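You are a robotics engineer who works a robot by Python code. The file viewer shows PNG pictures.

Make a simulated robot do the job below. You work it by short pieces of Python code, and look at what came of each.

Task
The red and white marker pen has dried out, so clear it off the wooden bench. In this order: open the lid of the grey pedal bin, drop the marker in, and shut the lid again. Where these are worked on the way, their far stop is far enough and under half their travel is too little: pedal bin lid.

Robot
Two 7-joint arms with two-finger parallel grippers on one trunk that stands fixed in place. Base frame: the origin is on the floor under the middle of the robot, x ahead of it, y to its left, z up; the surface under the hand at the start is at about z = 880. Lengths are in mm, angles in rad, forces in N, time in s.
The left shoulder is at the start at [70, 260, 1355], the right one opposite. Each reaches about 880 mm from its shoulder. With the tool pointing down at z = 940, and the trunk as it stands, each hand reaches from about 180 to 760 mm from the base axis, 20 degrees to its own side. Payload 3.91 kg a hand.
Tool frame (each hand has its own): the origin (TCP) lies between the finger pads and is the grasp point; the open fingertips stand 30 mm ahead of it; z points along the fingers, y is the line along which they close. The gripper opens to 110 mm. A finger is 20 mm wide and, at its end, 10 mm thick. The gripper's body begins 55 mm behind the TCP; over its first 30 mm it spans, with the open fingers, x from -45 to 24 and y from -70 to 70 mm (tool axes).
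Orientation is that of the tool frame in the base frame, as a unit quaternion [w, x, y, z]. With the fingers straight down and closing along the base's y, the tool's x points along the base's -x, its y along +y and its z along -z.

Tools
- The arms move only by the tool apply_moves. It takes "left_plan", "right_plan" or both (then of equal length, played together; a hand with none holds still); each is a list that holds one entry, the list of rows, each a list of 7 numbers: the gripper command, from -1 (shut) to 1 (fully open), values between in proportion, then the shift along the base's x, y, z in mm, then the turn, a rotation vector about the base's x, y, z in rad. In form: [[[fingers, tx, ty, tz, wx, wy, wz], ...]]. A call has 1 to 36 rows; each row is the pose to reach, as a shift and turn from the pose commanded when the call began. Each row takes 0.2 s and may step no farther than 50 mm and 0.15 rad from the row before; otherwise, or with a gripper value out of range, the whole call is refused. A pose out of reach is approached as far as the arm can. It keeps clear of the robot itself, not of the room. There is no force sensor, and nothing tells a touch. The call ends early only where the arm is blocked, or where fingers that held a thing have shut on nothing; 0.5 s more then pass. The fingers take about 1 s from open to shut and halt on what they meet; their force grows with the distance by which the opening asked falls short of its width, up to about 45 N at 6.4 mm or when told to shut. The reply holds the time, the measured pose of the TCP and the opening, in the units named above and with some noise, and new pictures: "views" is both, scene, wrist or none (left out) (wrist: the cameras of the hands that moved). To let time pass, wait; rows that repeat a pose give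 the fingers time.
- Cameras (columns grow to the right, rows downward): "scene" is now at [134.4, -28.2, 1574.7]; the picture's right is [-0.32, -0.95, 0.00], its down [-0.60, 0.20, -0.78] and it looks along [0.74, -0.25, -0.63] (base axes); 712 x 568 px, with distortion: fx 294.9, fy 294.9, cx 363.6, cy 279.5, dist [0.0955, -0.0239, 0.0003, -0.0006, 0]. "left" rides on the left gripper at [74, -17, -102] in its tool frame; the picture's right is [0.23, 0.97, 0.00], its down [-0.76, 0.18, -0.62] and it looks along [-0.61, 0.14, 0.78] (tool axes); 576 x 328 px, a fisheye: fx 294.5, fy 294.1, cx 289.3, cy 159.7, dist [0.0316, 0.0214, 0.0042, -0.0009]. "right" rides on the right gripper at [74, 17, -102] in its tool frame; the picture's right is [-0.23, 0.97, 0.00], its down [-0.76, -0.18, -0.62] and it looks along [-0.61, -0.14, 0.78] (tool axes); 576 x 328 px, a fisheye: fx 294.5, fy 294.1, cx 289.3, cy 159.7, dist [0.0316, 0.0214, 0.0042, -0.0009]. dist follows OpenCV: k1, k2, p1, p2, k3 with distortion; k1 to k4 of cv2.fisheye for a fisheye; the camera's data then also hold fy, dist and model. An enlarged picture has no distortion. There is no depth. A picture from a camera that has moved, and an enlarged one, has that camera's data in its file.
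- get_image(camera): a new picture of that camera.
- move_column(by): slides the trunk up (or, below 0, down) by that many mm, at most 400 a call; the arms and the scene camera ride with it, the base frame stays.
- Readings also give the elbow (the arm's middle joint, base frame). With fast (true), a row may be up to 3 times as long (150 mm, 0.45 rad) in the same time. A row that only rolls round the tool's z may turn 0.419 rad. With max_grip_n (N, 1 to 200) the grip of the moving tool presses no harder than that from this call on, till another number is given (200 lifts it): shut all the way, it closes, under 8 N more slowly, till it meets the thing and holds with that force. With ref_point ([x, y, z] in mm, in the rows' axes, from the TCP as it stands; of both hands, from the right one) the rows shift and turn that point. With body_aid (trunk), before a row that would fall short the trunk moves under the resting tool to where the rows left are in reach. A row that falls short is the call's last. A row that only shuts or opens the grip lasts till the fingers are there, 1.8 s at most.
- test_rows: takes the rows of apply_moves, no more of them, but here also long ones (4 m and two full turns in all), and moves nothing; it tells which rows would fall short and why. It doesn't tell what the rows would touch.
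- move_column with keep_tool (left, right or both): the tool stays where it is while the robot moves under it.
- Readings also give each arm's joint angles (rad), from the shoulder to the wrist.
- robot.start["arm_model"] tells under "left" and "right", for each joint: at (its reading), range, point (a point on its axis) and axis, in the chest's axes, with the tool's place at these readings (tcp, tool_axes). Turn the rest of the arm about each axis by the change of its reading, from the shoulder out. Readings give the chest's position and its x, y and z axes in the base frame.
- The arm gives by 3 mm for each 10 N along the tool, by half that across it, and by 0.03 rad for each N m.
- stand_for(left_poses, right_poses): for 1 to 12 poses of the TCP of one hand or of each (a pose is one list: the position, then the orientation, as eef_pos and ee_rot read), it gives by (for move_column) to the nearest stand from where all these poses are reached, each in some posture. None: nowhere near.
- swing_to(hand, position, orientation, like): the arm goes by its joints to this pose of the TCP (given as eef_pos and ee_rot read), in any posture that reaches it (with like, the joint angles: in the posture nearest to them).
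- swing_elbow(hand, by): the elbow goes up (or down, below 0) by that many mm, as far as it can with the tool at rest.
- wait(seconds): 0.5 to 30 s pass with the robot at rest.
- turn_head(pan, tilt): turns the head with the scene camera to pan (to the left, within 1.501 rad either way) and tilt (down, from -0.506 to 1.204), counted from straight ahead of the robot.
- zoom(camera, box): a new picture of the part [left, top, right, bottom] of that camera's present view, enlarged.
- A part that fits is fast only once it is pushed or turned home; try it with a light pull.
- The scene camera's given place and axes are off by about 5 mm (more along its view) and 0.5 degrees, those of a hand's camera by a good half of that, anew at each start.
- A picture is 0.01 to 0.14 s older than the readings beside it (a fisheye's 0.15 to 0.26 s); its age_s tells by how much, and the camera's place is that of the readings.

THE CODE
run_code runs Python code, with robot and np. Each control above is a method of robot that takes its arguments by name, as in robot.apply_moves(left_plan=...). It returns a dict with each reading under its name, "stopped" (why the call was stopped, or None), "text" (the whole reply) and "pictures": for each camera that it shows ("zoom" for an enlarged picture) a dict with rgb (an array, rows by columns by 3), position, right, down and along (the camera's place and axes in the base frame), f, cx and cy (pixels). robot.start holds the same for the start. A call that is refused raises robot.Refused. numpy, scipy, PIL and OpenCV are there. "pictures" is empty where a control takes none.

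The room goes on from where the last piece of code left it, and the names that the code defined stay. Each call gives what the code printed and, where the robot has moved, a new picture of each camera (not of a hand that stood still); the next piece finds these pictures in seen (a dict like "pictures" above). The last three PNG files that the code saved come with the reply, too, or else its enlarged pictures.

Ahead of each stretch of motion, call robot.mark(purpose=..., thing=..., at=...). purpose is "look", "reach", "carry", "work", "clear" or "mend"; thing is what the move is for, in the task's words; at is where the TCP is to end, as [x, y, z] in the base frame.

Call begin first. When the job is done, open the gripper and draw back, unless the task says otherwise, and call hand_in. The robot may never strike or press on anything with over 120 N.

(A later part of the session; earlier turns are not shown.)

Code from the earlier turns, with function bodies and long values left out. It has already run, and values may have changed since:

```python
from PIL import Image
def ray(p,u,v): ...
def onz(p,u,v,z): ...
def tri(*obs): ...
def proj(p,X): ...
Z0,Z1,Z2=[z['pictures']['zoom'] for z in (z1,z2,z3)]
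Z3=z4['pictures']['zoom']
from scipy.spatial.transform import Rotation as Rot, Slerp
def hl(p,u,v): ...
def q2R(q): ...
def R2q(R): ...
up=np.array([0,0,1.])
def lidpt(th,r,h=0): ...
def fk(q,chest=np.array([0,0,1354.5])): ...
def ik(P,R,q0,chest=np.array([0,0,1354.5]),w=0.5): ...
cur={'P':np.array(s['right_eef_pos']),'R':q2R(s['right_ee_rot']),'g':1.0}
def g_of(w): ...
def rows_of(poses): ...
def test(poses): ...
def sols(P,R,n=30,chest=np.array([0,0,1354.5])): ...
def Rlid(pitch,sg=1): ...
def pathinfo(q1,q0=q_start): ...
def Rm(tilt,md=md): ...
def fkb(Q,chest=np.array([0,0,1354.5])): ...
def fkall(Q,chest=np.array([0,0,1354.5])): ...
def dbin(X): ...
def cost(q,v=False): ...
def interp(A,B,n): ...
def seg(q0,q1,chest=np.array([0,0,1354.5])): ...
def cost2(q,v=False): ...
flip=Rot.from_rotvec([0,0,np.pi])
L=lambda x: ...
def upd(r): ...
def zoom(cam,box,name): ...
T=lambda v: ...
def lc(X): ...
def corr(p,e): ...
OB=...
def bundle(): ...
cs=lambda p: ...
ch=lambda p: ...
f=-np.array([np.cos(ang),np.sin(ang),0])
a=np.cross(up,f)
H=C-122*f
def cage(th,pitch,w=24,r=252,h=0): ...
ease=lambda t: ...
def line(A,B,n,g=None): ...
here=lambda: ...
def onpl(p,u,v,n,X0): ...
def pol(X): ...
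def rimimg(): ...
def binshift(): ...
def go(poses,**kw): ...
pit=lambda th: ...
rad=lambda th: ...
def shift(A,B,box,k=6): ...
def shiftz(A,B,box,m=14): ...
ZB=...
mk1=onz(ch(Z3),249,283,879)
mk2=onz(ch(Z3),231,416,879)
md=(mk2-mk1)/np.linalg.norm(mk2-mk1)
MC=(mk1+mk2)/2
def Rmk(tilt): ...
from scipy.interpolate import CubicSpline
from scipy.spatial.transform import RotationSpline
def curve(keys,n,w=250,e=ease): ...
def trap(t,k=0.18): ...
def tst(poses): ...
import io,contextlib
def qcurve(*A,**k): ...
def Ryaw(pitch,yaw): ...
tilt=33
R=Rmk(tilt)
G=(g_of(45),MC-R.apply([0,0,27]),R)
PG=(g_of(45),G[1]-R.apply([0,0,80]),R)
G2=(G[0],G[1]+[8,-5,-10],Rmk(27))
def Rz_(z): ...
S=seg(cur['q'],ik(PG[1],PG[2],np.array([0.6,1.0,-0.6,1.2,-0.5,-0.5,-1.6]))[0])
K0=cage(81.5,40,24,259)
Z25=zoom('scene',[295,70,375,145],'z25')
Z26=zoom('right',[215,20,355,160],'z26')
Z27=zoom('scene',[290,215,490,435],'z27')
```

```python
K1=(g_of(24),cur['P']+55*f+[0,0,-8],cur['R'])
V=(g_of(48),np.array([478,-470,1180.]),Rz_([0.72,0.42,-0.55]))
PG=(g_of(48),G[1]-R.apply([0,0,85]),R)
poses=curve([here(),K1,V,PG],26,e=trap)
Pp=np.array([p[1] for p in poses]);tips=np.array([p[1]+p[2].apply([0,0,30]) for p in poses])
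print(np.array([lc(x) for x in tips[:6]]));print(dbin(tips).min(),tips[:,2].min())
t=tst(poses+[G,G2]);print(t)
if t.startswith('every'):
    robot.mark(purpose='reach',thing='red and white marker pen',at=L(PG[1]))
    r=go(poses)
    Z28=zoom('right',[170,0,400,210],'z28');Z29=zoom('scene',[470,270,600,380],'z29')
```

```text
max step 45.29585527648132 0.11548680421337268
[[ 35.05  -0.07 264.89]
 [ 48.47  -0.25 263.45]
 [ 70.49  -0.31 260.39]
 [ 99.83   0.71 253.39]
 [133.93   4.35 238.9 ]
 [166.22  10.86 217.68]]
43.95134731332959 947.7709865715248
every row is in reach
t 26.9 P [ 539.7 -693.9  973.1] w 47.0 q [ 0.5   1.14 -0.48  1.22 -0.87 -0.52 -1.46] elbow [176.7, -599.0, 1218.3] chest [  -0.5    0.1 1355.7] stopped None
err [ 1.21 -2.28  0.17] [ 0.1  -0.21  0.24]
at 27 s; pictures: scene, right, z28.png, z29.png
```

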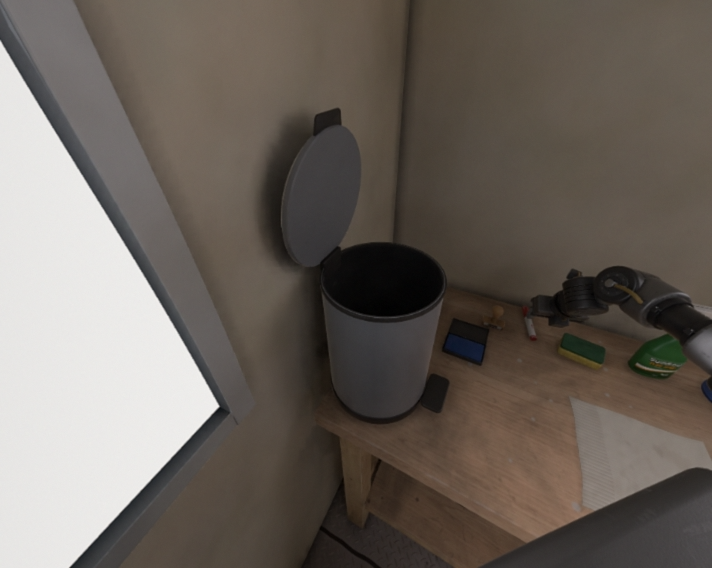

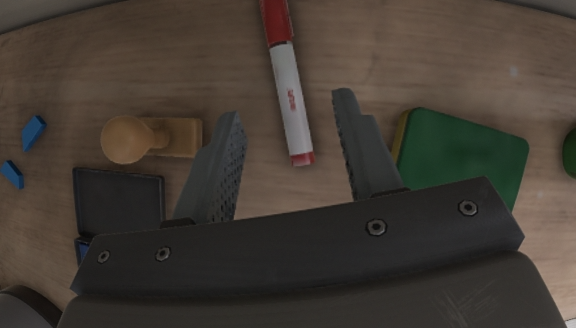

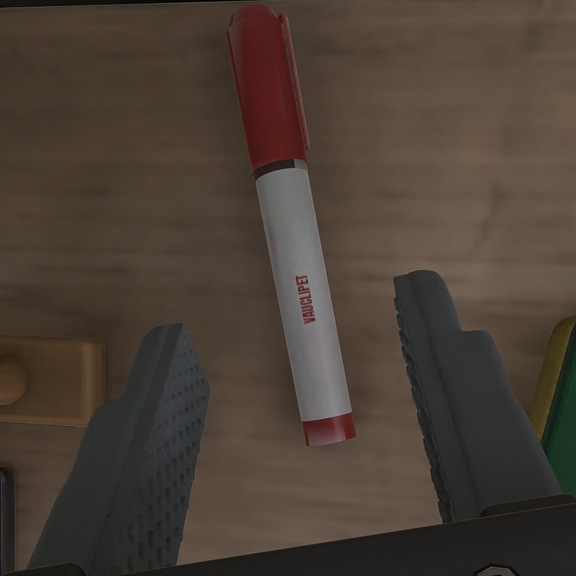

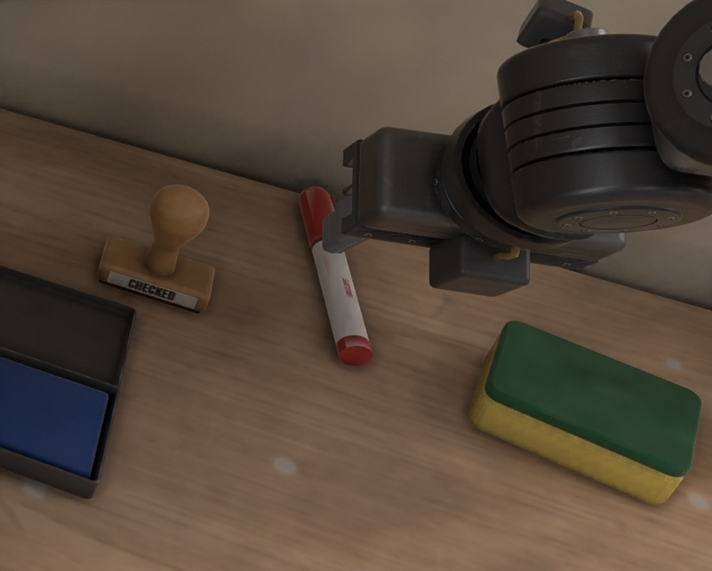

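```python
R3=seen['right'];S4=seen['scene']
OB['text']=[('h',Z28,305,299),('h',Z3,239,334),('s',Z1,393,227),('s',Z29,348,286)]
OB['sp5']=[('h',R3,514,71),('s',Z1,639,285),('h',Z3,45,265)]
OB['knob'].append(('h',R3,124,140))
E=bundle()
for nm,pts in [('body front',[(255,180),(308,169)]),('body rear',[(301,422),(352,412)])]:
    for z in (875,880,885):
        A_,B_=[onz(ch(Z28),*p,z) for p in pts];print(nm,z,(A_+B_)/2,np.linalg.norm(A_-B_))
for z in (875,880,885): print(z,onz(ch(Z28),255,3,z),onz(ch(Z28),331,441,z),onz(cs(Z29),356,356,z),onz(ch(Z3),249,285,z),onz(ch(Z3),231,416,z))
```

```text
cost 11.493560887041863 scene [ 0.43  5.19 -4.36] [ 0.72 -0.09 -0.14] hand [ 1.53 -1.03  5.36] [ 0.35 -0.11 -0.05] [ 9.63 -0.21  0.04]
tabnr [ 444.98 -261.29 1231.82]
tabfr [ 498.17 -315.17 1235.32]
corner [507.84 -29.97 879.17]
mcap [ 603.21 -725.86  896.54]
mend [ 530.55 -684.76  886.86]
sp1 [ 484.04 -598.99  879.84]
sp2 [ 366.58 -585.9   880.5 ]
sp3 [ 341.57 -727.9   877.85]
sp4 [ 416.77 -589.51  878.93]
cloth [ 363.6  -633.64  883.43]
knob [ 617.19 -615.37  939.54]
text [ 566.74 -708.38  897.05]
sp5 [ 471.13 -859.96  879.62]
body front 875 [ 606.32 -729.73  875.  ] 18.315048748099546
body front 880 [ 604.72 -729.34  880.  ] 17.899565019623072
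body front 885 [ 603.11 -728.95  885.  ] 17.48408129114644
body rear 875 [ 535.27 -686.34  875.  ] 18.100868329402573
body rear 880 [ 535.27 -686.94  880.  ] 17.69024336380176
body rear 885 [ 535.28 -687.53  885.  ] 17.279618398200963
875 [ 652.84 -760.24  875.  ] [ 527.97 -681.97  875.  ] [ 535.58 -695.82  875.  ] [ 531.7  -688.43  875.  ] [ 654.05 -763.29  875.  ]
880 [ 650.18 -759.16  880.  ] [ 528.14 -682.66  880.  ] [ 532.67 -691.03  880.  ] [ 530.21 -686.39  880.  ] [ 651.83 -760.8   880.  ]
885 [ 647.52 -758.08  885.  ] [ 528.31 -683.36  885.  ] [ 529.75 -686.25  885.  ] [ 528.73 -684.35  885.  ] [ 649.6  -758.31  885.  ]
at 27 s; pictures: none, as the robot has not moved
```

```python
md=np.array([0.852,-0.523,0]);md/=np.linalg.norm(md);MC=np.array([587,-719.5,888.7])
R=Rmk(28);tip=MC+5*md;tip[2]=887.3
G=(g_of(42),tip-R.apply([0,0,30]),R)
poses=line(here(),G,7)
t=tst(poses);print(t,G[1])
if t.startswith('every'):
    robot.mark(purpose='reach',thing='red and white marker pen',at=L(G[1]))
    r=go(poses+[(-1,G[1],G[2])],max_grip_n=25)
    Z30=zoom('right',[190,20,390,200],'z30');Z31=zoom('scene',[480,280,600,375],'z31')
```

```text
every row is in reach [ 579.26 -714.75  913.79]
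t 30.4 P [ 579.  -715.4  913.2] w 15.6 q [ 0.81  0.91 -0.62  0.6  -0.8  -0.4  -1.84] elbow [266.7, -548.3, 1200.2] chest [  -0.6    0.2 1355.7] stopped None
err [-0.26 -0.65 -0.59] [-0.   -0.24  0.12]
at 30 s; pictures: scene, right, z30.png, z31.png
```

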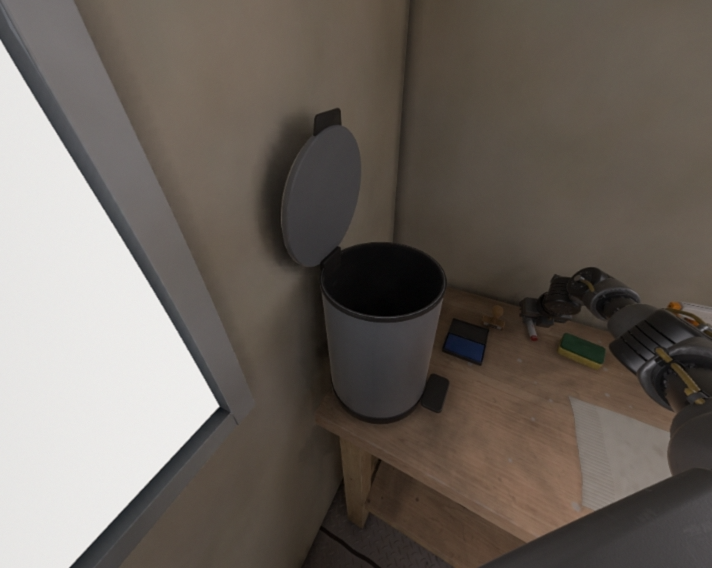

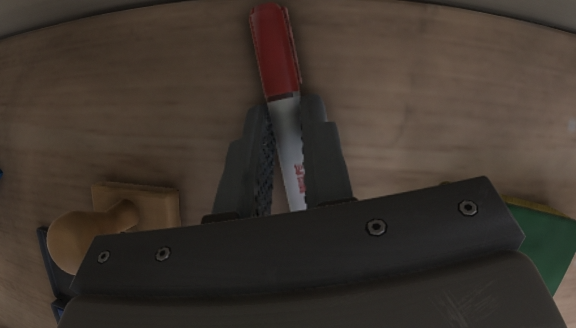

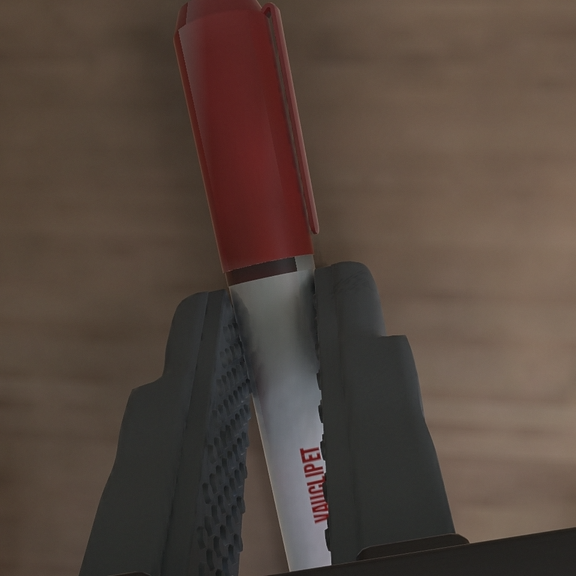

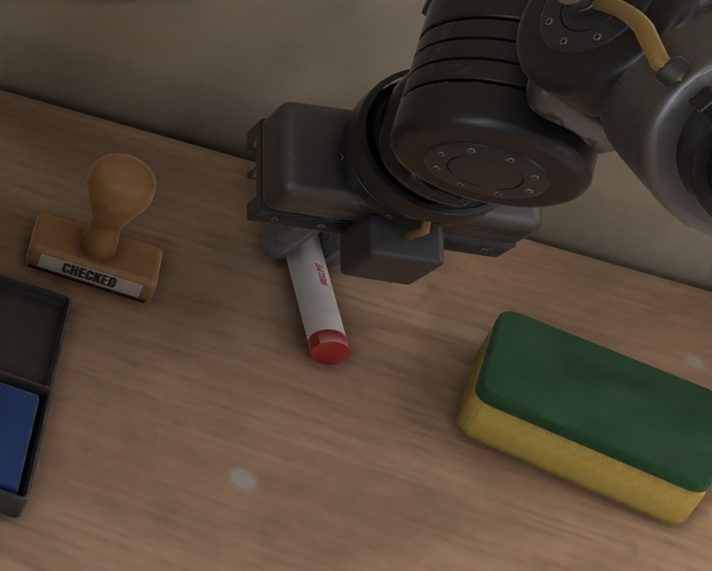

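```python
H0=H.copy();H=H0+3.8*f;C=H+122*f
Rd=Rlid(62);tipd=C+[0,0,-14];D=(-1,tipd-Rd.apply([0,0,30]),Rd)
sl=Slerp([0,1],Rot.concatenate([cur['R'],Rd]))
keys=[here(),(-1,cur['P']+[-12,12,70],cur['R']),(-1,np.array([550,-540,1240.]),sl(0.45)),(-1,np.array([543,-345,1335.]),sl(0.85)),(-1,D[1]+[-2,-18,55],Rd),D]
carry=curve(keys,24,e=trap)
mt=np.array([np.cos(np.radians(28)),0,np.sin(np.radians(28))])
body=[[0,0,28]+mt*k for k in (-78,-40,0,40,68)]+[[x,y,z] for x in(-45,24) for y in(-70,70) for z in(-55,-100)]+[[95,17,-100]]
def dwall(X):
    rr=np.hypot(*(X-C)[:,:2].T);return np.hypot(np.maximum(0,np.abs(rr-117)-6),np.maximum(0,X[:,2]-1228))
def dlid(X):
    t=np.radians(85);return -((X-H)@(-f*np.sin(t)+up*np.cos(t)))-4
for g,P,R_ in carry[::2]+[D]:
    X=P+R_.apply(body);print(P,round(dwall(X[:5]).min()),round(dwall(X[5:]).min()),round(dlid(X).min()))
def hook(th,pitch,w=40,dh=0):
    R=Rlid(pitch);ro=265+2*th/85
    if pitch<=th: return (g_of(w),lidpt(th,ro,5+dh)-R.apply([0,-w/2,17]),R)
    return (g_of(w),lidpt(th,ro-13,5+dh)-R.apply([0,-w/2,30]),R)
pc=lambda th:np.interp(th,[0,85],[12,55])
HK=hook(85,55,40,8);PH=(HK[0],HK[1]-HK[2].apply([0,0,35]),HK[2])
upk=[(g_of(40),D[1],D[2]),(g_of(40),D[1]+[5,5,170],Rlid(58)),(g_of(40),PH[1]+25*f+[0,0,-8],HK[2]),PH]
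print(tst(carry[1::2]+qcurve(upk,6)+[HK]+[hook(th,pc(th)) for th in (80,70,60,50,40,30,20,10,0)]))
```

```text
max step 42.486577335046384 0.05280769930230976
[ 578.43 -714.11  918.35] 351 279 414
[ 571.99 -708.6   954.68] 346 274 412
[ 561.92 -691.17 1023.11] 329 258 401
[ 555.28 -658.47 1094.29] 295 229 378
[ 551.99 -614.36 1159.75] 249 193 346
[ 550.46 -561.78 1219.02] 195 154 308
[ 549.13 -503.41 1271.34] 141 140 268
[ 547.09 -438.36 1312.03] 109 156 224
[ 543.89 -363.08 1333.59] 83 152 175
[ 539.67 -278.94 1327.32] 47 118 123
[ 538.81 -228.04 1284.  ] 45 72 93
[ 540.29 -218.15 1247.31] 48 35 88
[ 540.51 -217.2  1242.49] 46 30 88
every row is in reach
at 30 s; pictures: scene
```

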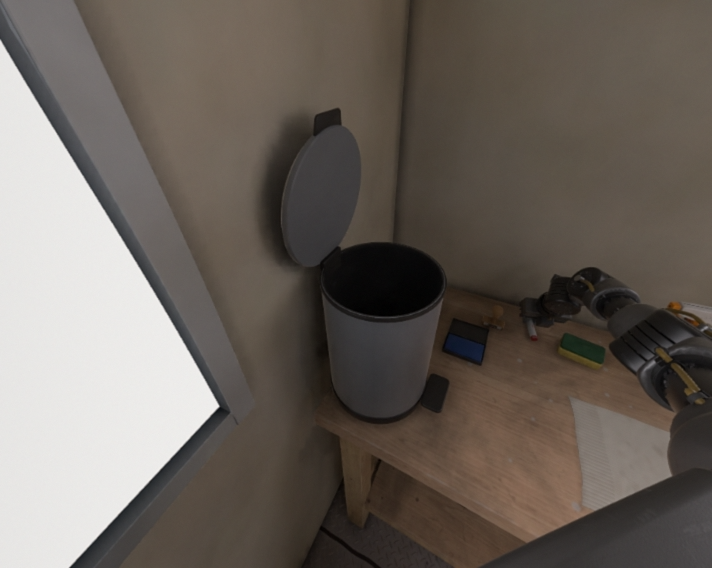

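```python
robot.mark(purpose='carry',thing='red and white marker pen',at=L(D[1]))
r=go(carry)
Z32=zoom('scene',[290,170,480,335],'z32')
```

```text
t 35.7 P [ 540.4 -219.1 1244.2] w 15.6 q [ 2.09  0.79 -1.89  2.03 -1.01  0.12  0.51] elbow [325.5, -509.7, 1488.2] chest [   0.5   -0.4 1354.4] stopped None
err [-0.11 -1.9   1.71] [ 0.34 -0.08 -0.11]
at 36 s; pictures: scene, right, z32.png
```

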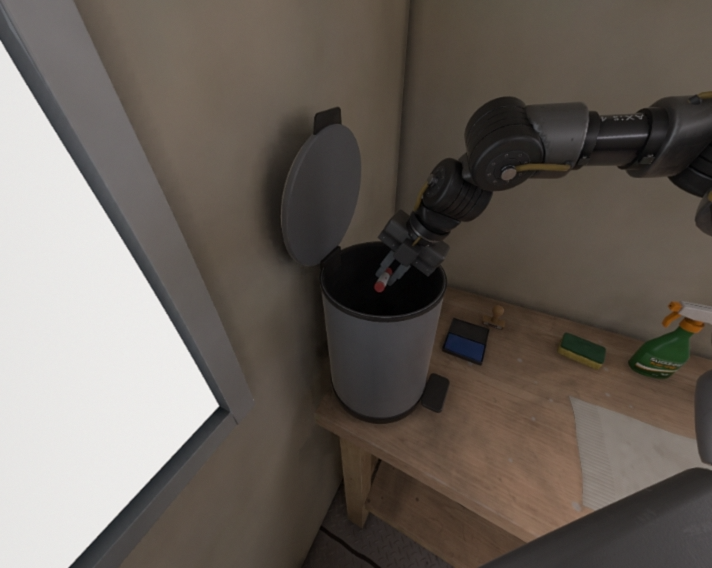

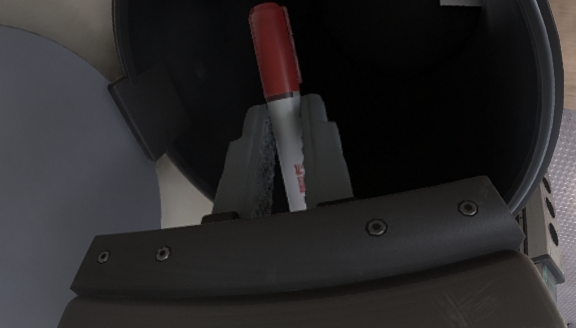

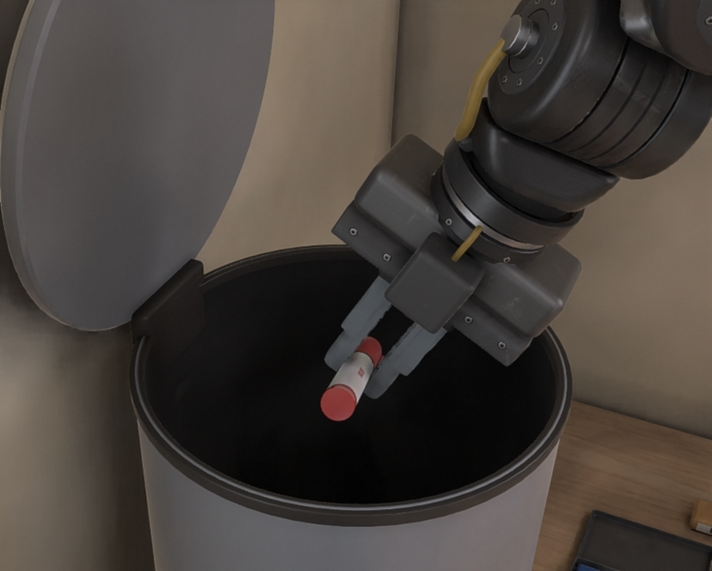

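```python
robot.mark(purpose='clear',thing='red and white marker pen',at=L(D[1]))
r=go([(g_of(40),D[1],D[2])])
p=robot.get_image(camera='right')['pictures']['right']
Image.fromarray((255*(p['rgb']/255.)**0.5).astype(np.uint8)).resize((1152,656)).save('z33.png')
```

```text
t 36.5 P [ 540.6 -219.1 1244. ] w 39.6 q [ 2.09  0.79 -1.89  2.03 -1.01  0.12  0.51] elbow [325.5, -509.7, 1488.2] chest [   0.5   -0.2 1354.4] stopped None
err [ 0.09 -1.9   1.51] [ 0.34 -0.08 -0.11]
at 37 s; pictures: scene, right, z33.png
```

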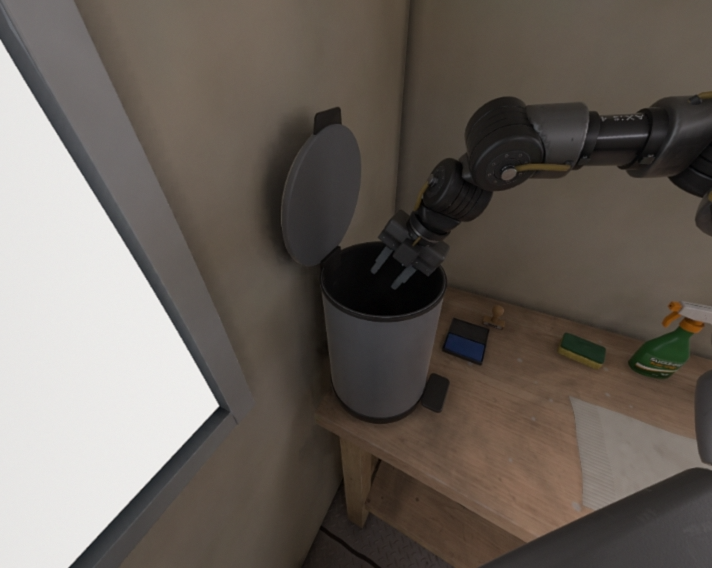

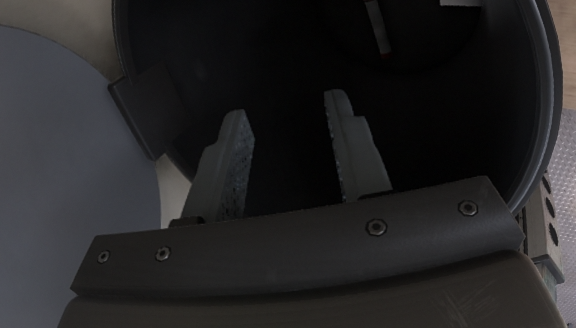

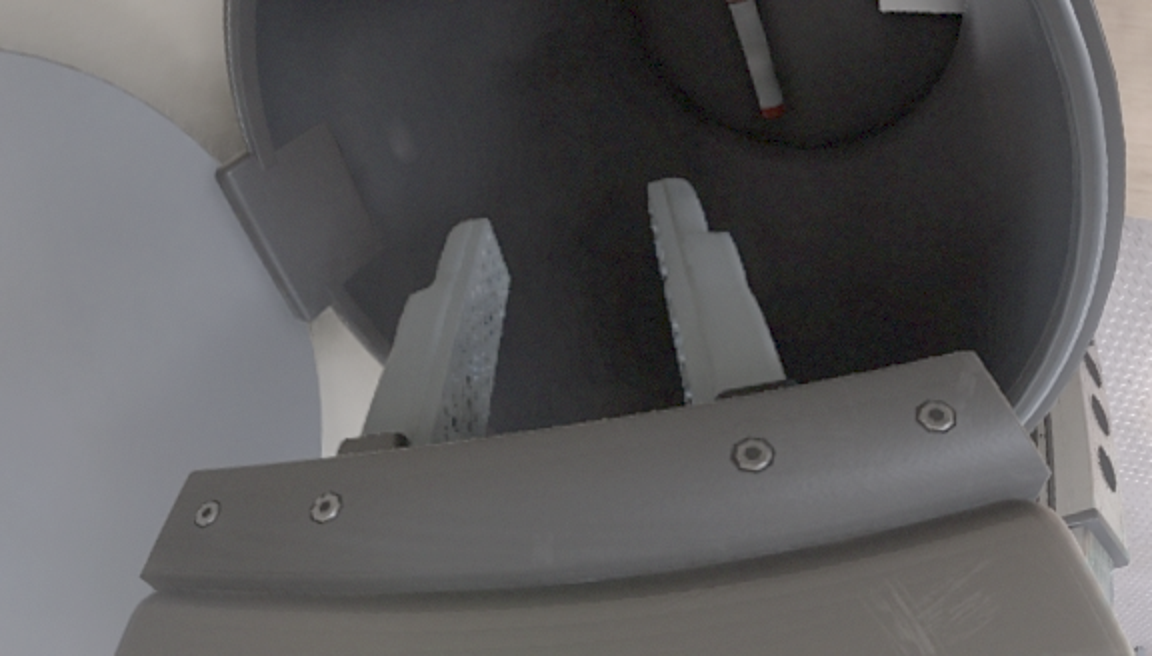

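```python
X=onpl(ch(Z26),323,42,a,H+38.5*a);print(pol(X),lc(X))
X=onpl(cs(Z25),202,494,a,H-38.5*a);print(pol(X),lc(X))
X=onpl(cs(Z25),297,299,a,H);print('top',pol(X),lc(X))
X=onpl(ch(Z26),233,385,a,H);print('top',pol(X),lc(X))
HK=hook(85,55,40,8);zt=HK[2].apply([0,0,1])
keys=[here(),(g_of(40),D[1]+[4,4,150],Rlid(59)),(g_of(40),HK[1]+52*f+[0,0,-2],Rlid(55.5)),(g_of(40),HK[1]+18*f+[0,0,10],HK[2]),HK]
path=curve(keys,15,e=trap)
def lidc(X,th=85):
    t=np.radians(th);X=np.atleast_2d(X)-H;return np.c_[X@(f*np.cos(t)+up*np.sin(t)),X@(-f*np.sin(t)+up*np.cos(t))]
for g,P,R_ in path: print(P,lidc(P+R_.apply([[0,-20,30],[0,-30,30],[0,20,30],[0,-70,-55]])).round().tolist())
print(tst(path+[hook(th,pc(th)) for th in (80,70,60,50,40,30,20,10,0)]))
```

```text
[240.26  86.34  38.5 ] [ 15.32  38.5  239.77]
[237.95  84.78 -38.5 ] [ 21.65 -38.5  236.96]
top [263.11  85.56  -0.  ] [ 20.35  -0.   262.32]
top [265.42  87.46   0.  ] [ 11.77   0.   265.16]
max step 27.705815560083952 0.015194026115291802
[ 540.54 -217.17 1247.23] [[9.0, -104.0], [13.0, -95.0], [-6.0, -141.0], [107.0, -91.0]]
[ 540.64 -217.09 1261.45] [[24.0, -102.0], [28.0, -93.0], [8.0, -139.0], [121.0, -90.0]]
[ 540.85 -216.9  1284.76] [[47.0, -100.0], [51.0, -91.0], [31.0, -137.0], [145.0, -88.0]]
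[ 541.24 -216.53 1310.54] [[73.0, -97.0], [77.0, -88.0], [56.0, -133.0], [171.0, -86.0]]
[ 541.88 -215.89 1336.52] [[99.0, -94.0], [103.0, -85.0], [82.0, -130.0], [197.0, -84.0]]
[ 542.87 -214.88 1362.8 ] [[125.0, -90.0], [130.0, -81.0], [108.0, -126.0], [223.0, -81.0]]
[ 544.31 -213.4  1389.44] [[152.0, -85.0], [156.0, -76.0], [135.0, -121.0], [250.0, -77.0]]
[ 546.42 -211.22 1416.39] [[179.0, -80.0], [183.0, -71.0], [161.0, -115.0], [277.0, -73.0]]
[ 550.13 -207.4  1442.72] [[205.0, -72.0], [210.0, -63.0], [187.0, -107.0], [304.0, -67.0]]
[ 556.6  -200.74 1467.22] [[229.0, -60.0], [234.0, -51.0], [210.0, -95.0], [328.0, -57.0]]
[ 567.02 -190.04 1488.69] [[250.0, -43.0], [255.0, -34.0], [230.0, -78.0], [348.0, -41.0]]
[ 582.37 -174.3  1505.54] [[265.0, -20.0], [270.0, -11.0], [245.0, -54.0], [364.0, -18.0]]
[ 598.31 -157.97 1509.29] [[267.0, 4.0], [272.0, 12.0], [247.0, -31.0], [366.0, 4.0]]
[ 607.22 -148.84 1502.57] [[259.0, 16.0], [264.0, 24.0], [239.0, -19.0], [358.0, 16.0]]
[ 610.09 -145.89 1499.57] [[256.0, 19.0], [261.0, 28.0], [236.0, -15.0], [354.0, 20.0]]
every row is in reach
at 37 s; pictures: scene
```

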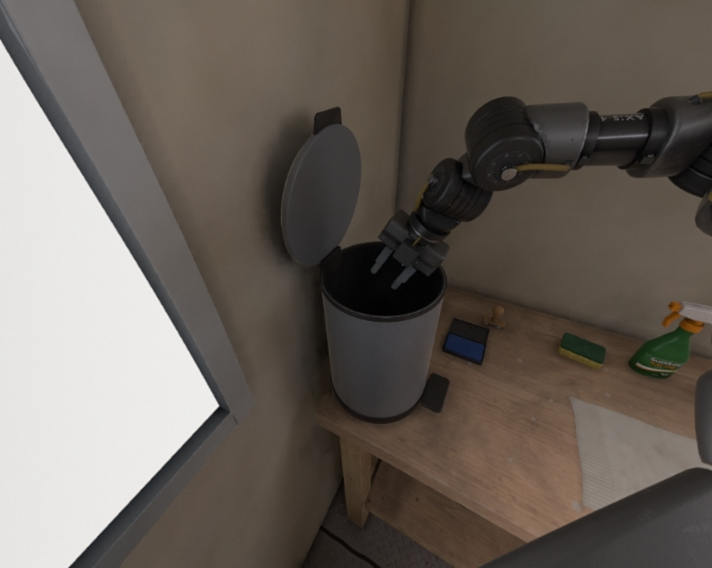

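```python
def hook(th,pitch,w=40,dh=0):
    R=Rlid(pitch);ro=265.5
    if pitch<=th: return (g_of(w),lidpt(th,ro,5+dh)-R.apply([0,-w/2,17]),R)
    return (g_of(w),lidpt(th,ro-13,5+dh)-R.apply([0,-w/2,30]),R)
HK=hook(85.5,55,40,7)
keys=[here(),(g_of(40),D[1]+[4,4,155],Rlid(59)),(g_of(40),HK[1]+58*f+[0,0,12],Rlid(55.5)),(g_of(40),HK[1]+18*f+[0,0,23],HK[2]),HK]
path=curve(keys,17,e=lambda t:trap(t,0.28))
for g,P,R_ in path[-7:]: print(P,lidc(P+R_.apply([[0,-20,30],[0,-30,30],[0,20,30]]),85.5).round().tolist())
t=tst(path+[hook(th,pc(th)) for th in (80,70,60,50,40,30,20,10,0)]);print(t)
if t.startswith('every'):
    robot.mark(purpose='reach',thing='pedal bin lid',at=L(HK[1]))
    r=go(path)
    Z34=zoom('scene',[295,70,375,145],'z34');Z35=zoom('right',[215,20,375,180],'z35')
```

```text
max step 29.83917143207979 0.01593872114079871
[ 555.56 -201.79 1485.78] [[248.0, -62.0], [252.0, -53.0], [228.0, -97.0]]
[ 568.59 -188.43 1507.84] [[268.0, -41.0], [273.0, -33.0], [249.0, -76.0]]
[ 586.65 -169.92 1521.69] [[281.0, -14.0], [286.0, -6.0], [260.0, -49.0]]
[ 599.88 -156.36 1520.02] [[277.0, 4.0], [283.0, 13.0], [257.0, -30.0]]
[ 606.63 -149.44 1509.48] [[266.0, 13.0], [271.0, 22.0], [246.0, -21.0]]
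[ 610.02 -145.97 1501.02] [[257.0, 17.0], [262.0, 26.0], [237.0, -17.0]]
[ 611.11 -144.86 1498.08] [[254.0, 19.0], [259.0, 27.0], [234.0, -16.0]]
every row is in reach
t 40.6 P [ 611.5 -146.  1497.9] w 39.6 q [ 2.39  0.42 -1.82  1.31 -1.18  0.6   0.33] elbow [317.8, -383.9, 1611.8] chest [   0.5   -0.2 1354.9] stopped None
err [ 0.39 -1.14 -0.18] [0.08 0.11 0.14]
at 41 s; pictures: scene, right, z34.png, z35.png
```

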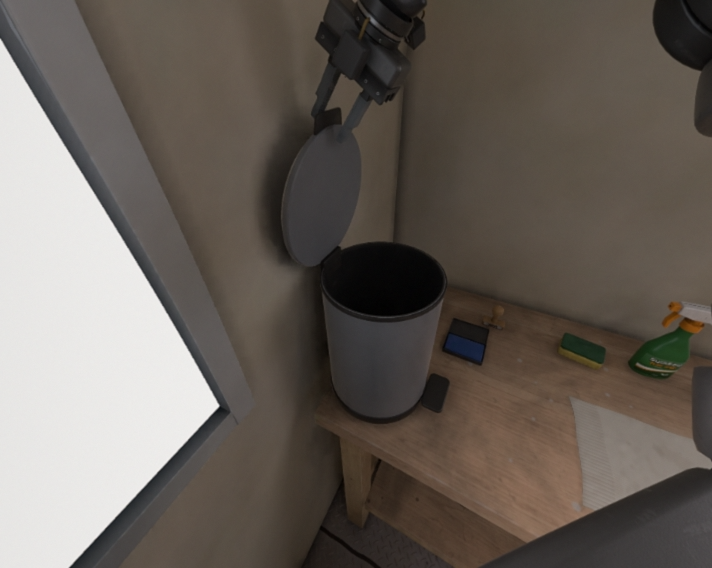

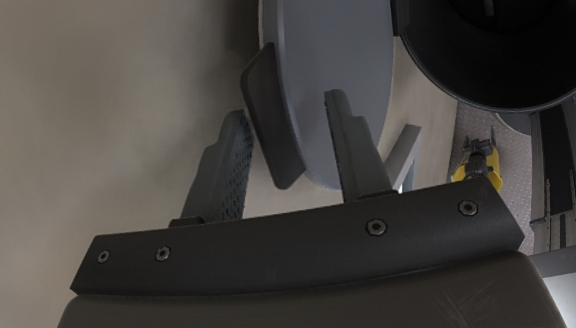

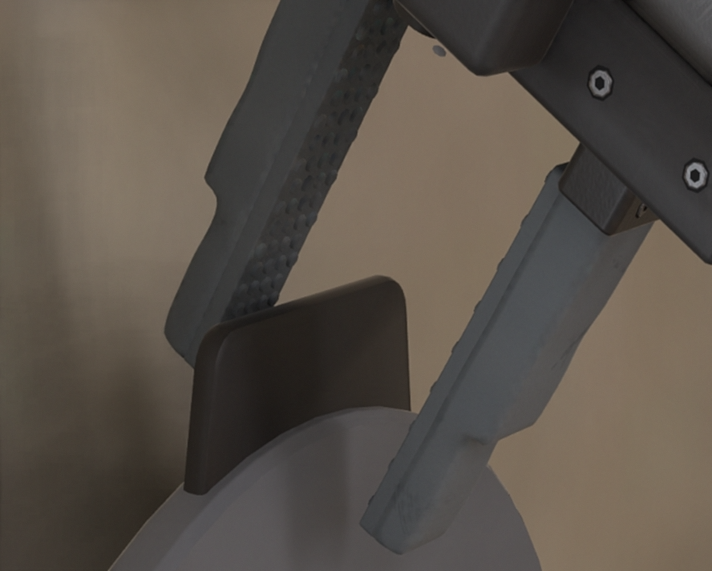

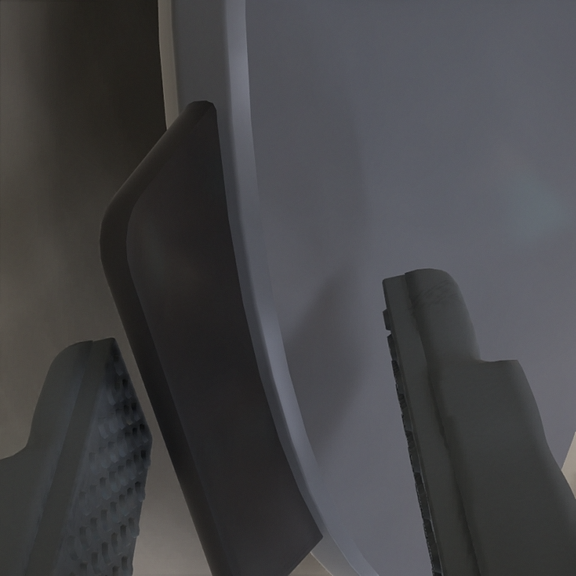

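```python
ths=86.8-87.05*trap(np.arange(1,21)/20,0.3)
poses=[hook(th,pc(th),np.interp(th,[50,82],[22,40])) for th in ths]
t=tst(poses);print(t,ths)
if t.startswith('every'):
    robot.mark(purpose='work',thing='pedal bin lid',at=L(poses[-1][1]))
    r=go(poses)
    Z36=zoom('scene',[415,250,505,325],'z36');Z37=zoom('right',[215,30,355,170],'z37');Z38=zoom('scene',[290,215,490,435],'z38')
    print(lc(T([0,-r['right_grip_width']/2,30])))
```

```text
every row is in reach [86.28 84.73 82.14 78.51 73.85 68.15 61.93 55.71 49.49 43.27 37.06 30.84
 24.62 18.4  12.7   8.04  4.41  1.82  0.27 -0.25]
t 45.0 P [ 437.1 -324.9 1231.8] w 22.1 q [ 1.84  1.67 -2.14  2.38 -0.02  0.05 -0.25] elbow [65.0, -638.7, 1335.9] chest [   0.    -0.4 1354.7] stopped None
err [ 0.   -1.73  2.42] [ 0.33 -0.47 -0.11]
[253.79   1.26   6.68]
at 45 s; pictures: scene, right, z36.png, z37.png, z38.png
```

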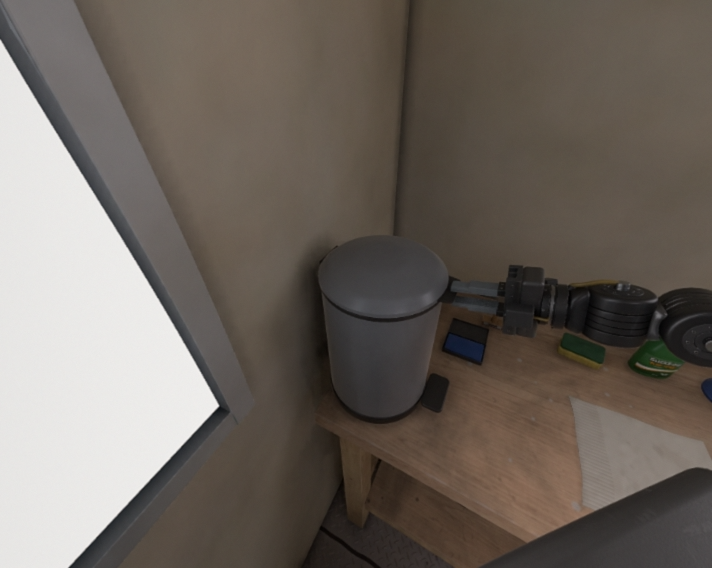

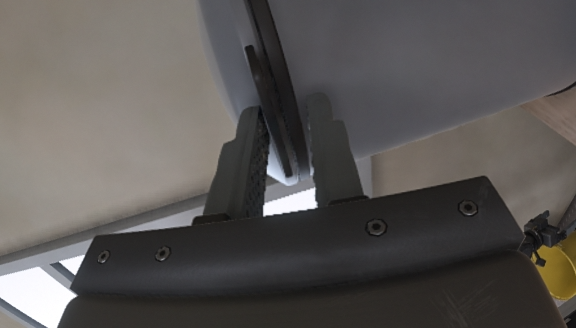

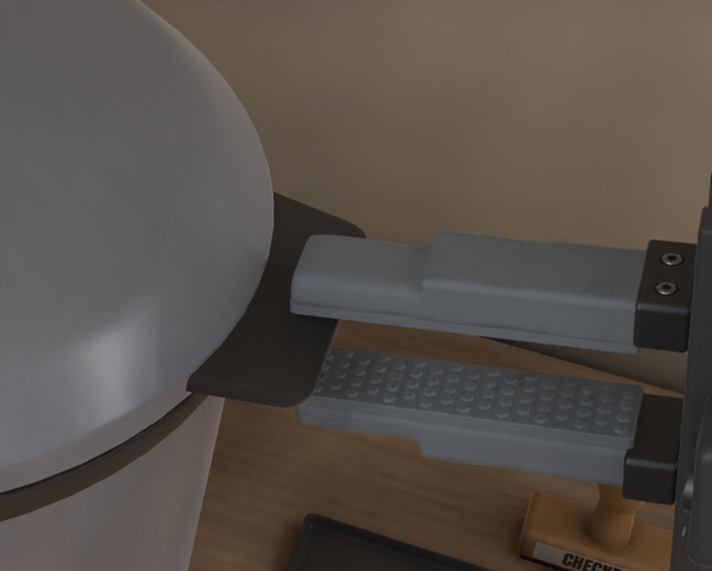

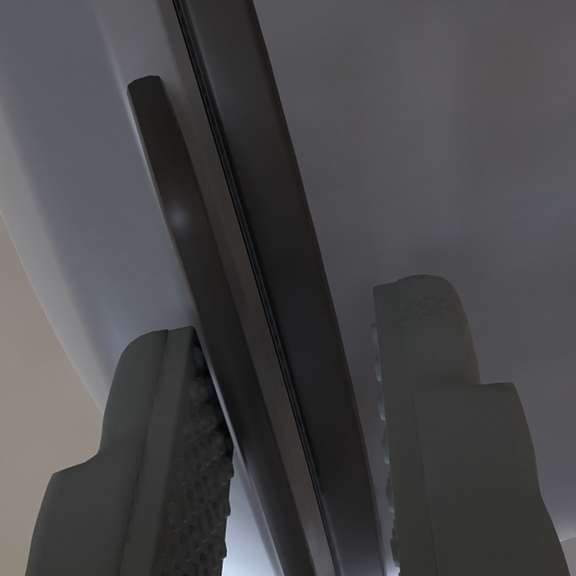

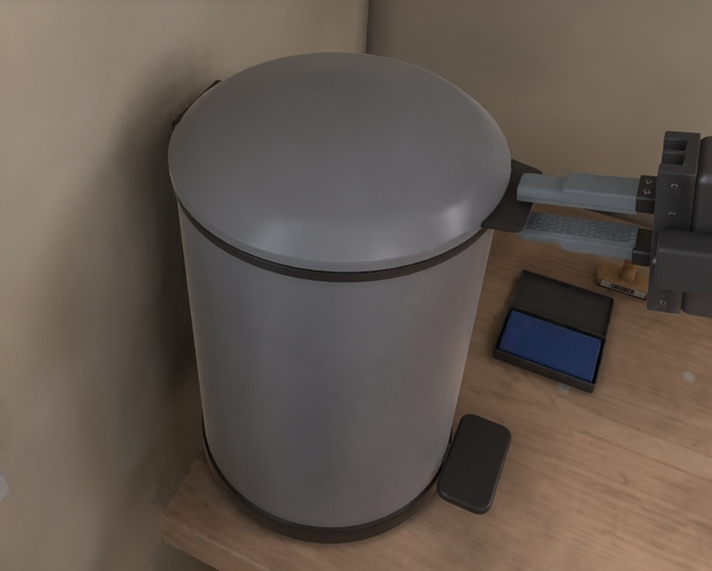

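```python
B=(1.0,cur['P']+105*f+[0,0,25],cur['R'])
poses=line(here(),B,7);t=tst(poses);print(t)
if t.startswith('every'):
    robot.mark(purpose='clear',thing='pedal bin lid',at=L(B[1]))
    r=go(poses)
    Z39=zoom('scene',[290,215,490,435],'z39');Z40=zoom('right',[215,0,355,140],'z40')
    for k,(b_,d) in {**{k:ZB[k] for k in('pedal','base','pad')},'tab':([470,150,545,240],560),'lidedge':([230,235,440,290],520)}.items():
        sh,mx=shiftz(Z0,Z39,b_);print(k,sh*d/Z0['f'],mx)
```

```text
every row is in reach
t 46.7 P [ 363.2 -399.7 1254.3] w 109.4 q [ 1.84  2.03 -1.88  2.37 -0.32  0.39 -0.23] elbow [-62.5, -612.7, 1311.3] chest [   0.7    0.4 1356.7] stopped None
err [-0.56 -1.38 -0.08] [ 0.07 -0.21 -0.32]
pedal [3.64 1.5 ] 0.996
base [3.42 2.1 ] 0.997
pad [-0.13  0.19] 0.996
tab [3.49 1.28] 0.993
lidedge [3.27 1.41] 0.99
at 47 s; pictures: scene, right, z39.png, z40.png
```

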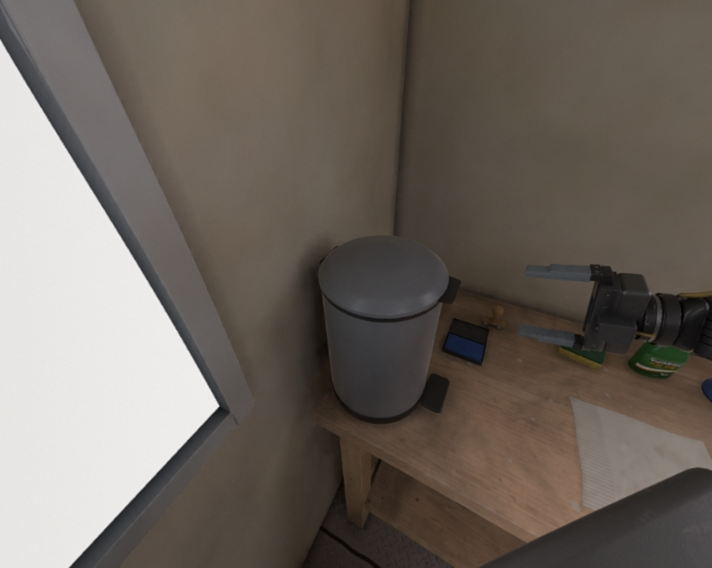

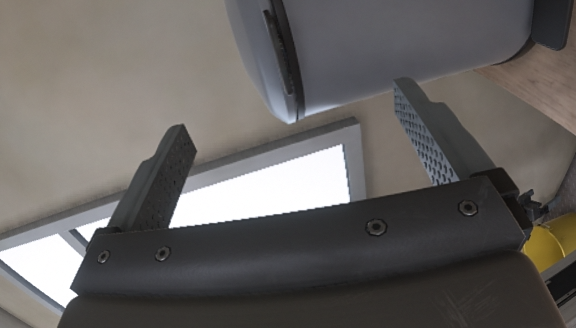

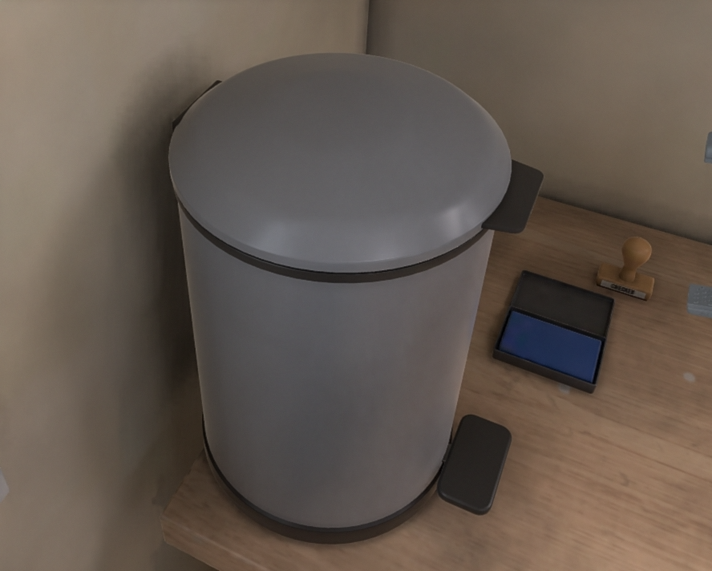

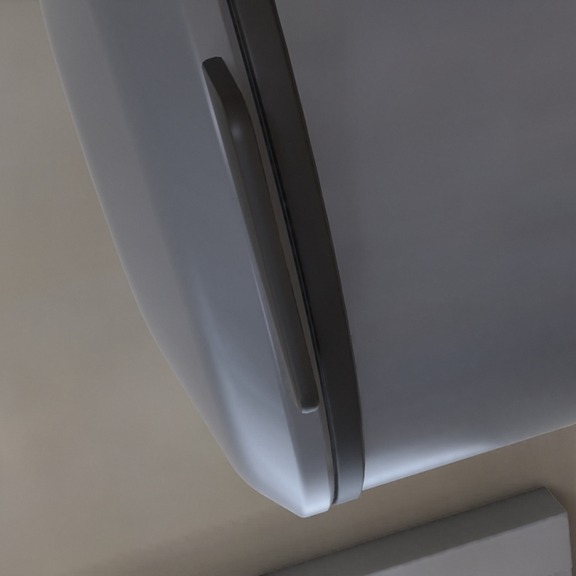

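Request:
hand_in()

```text
Handed in.
```

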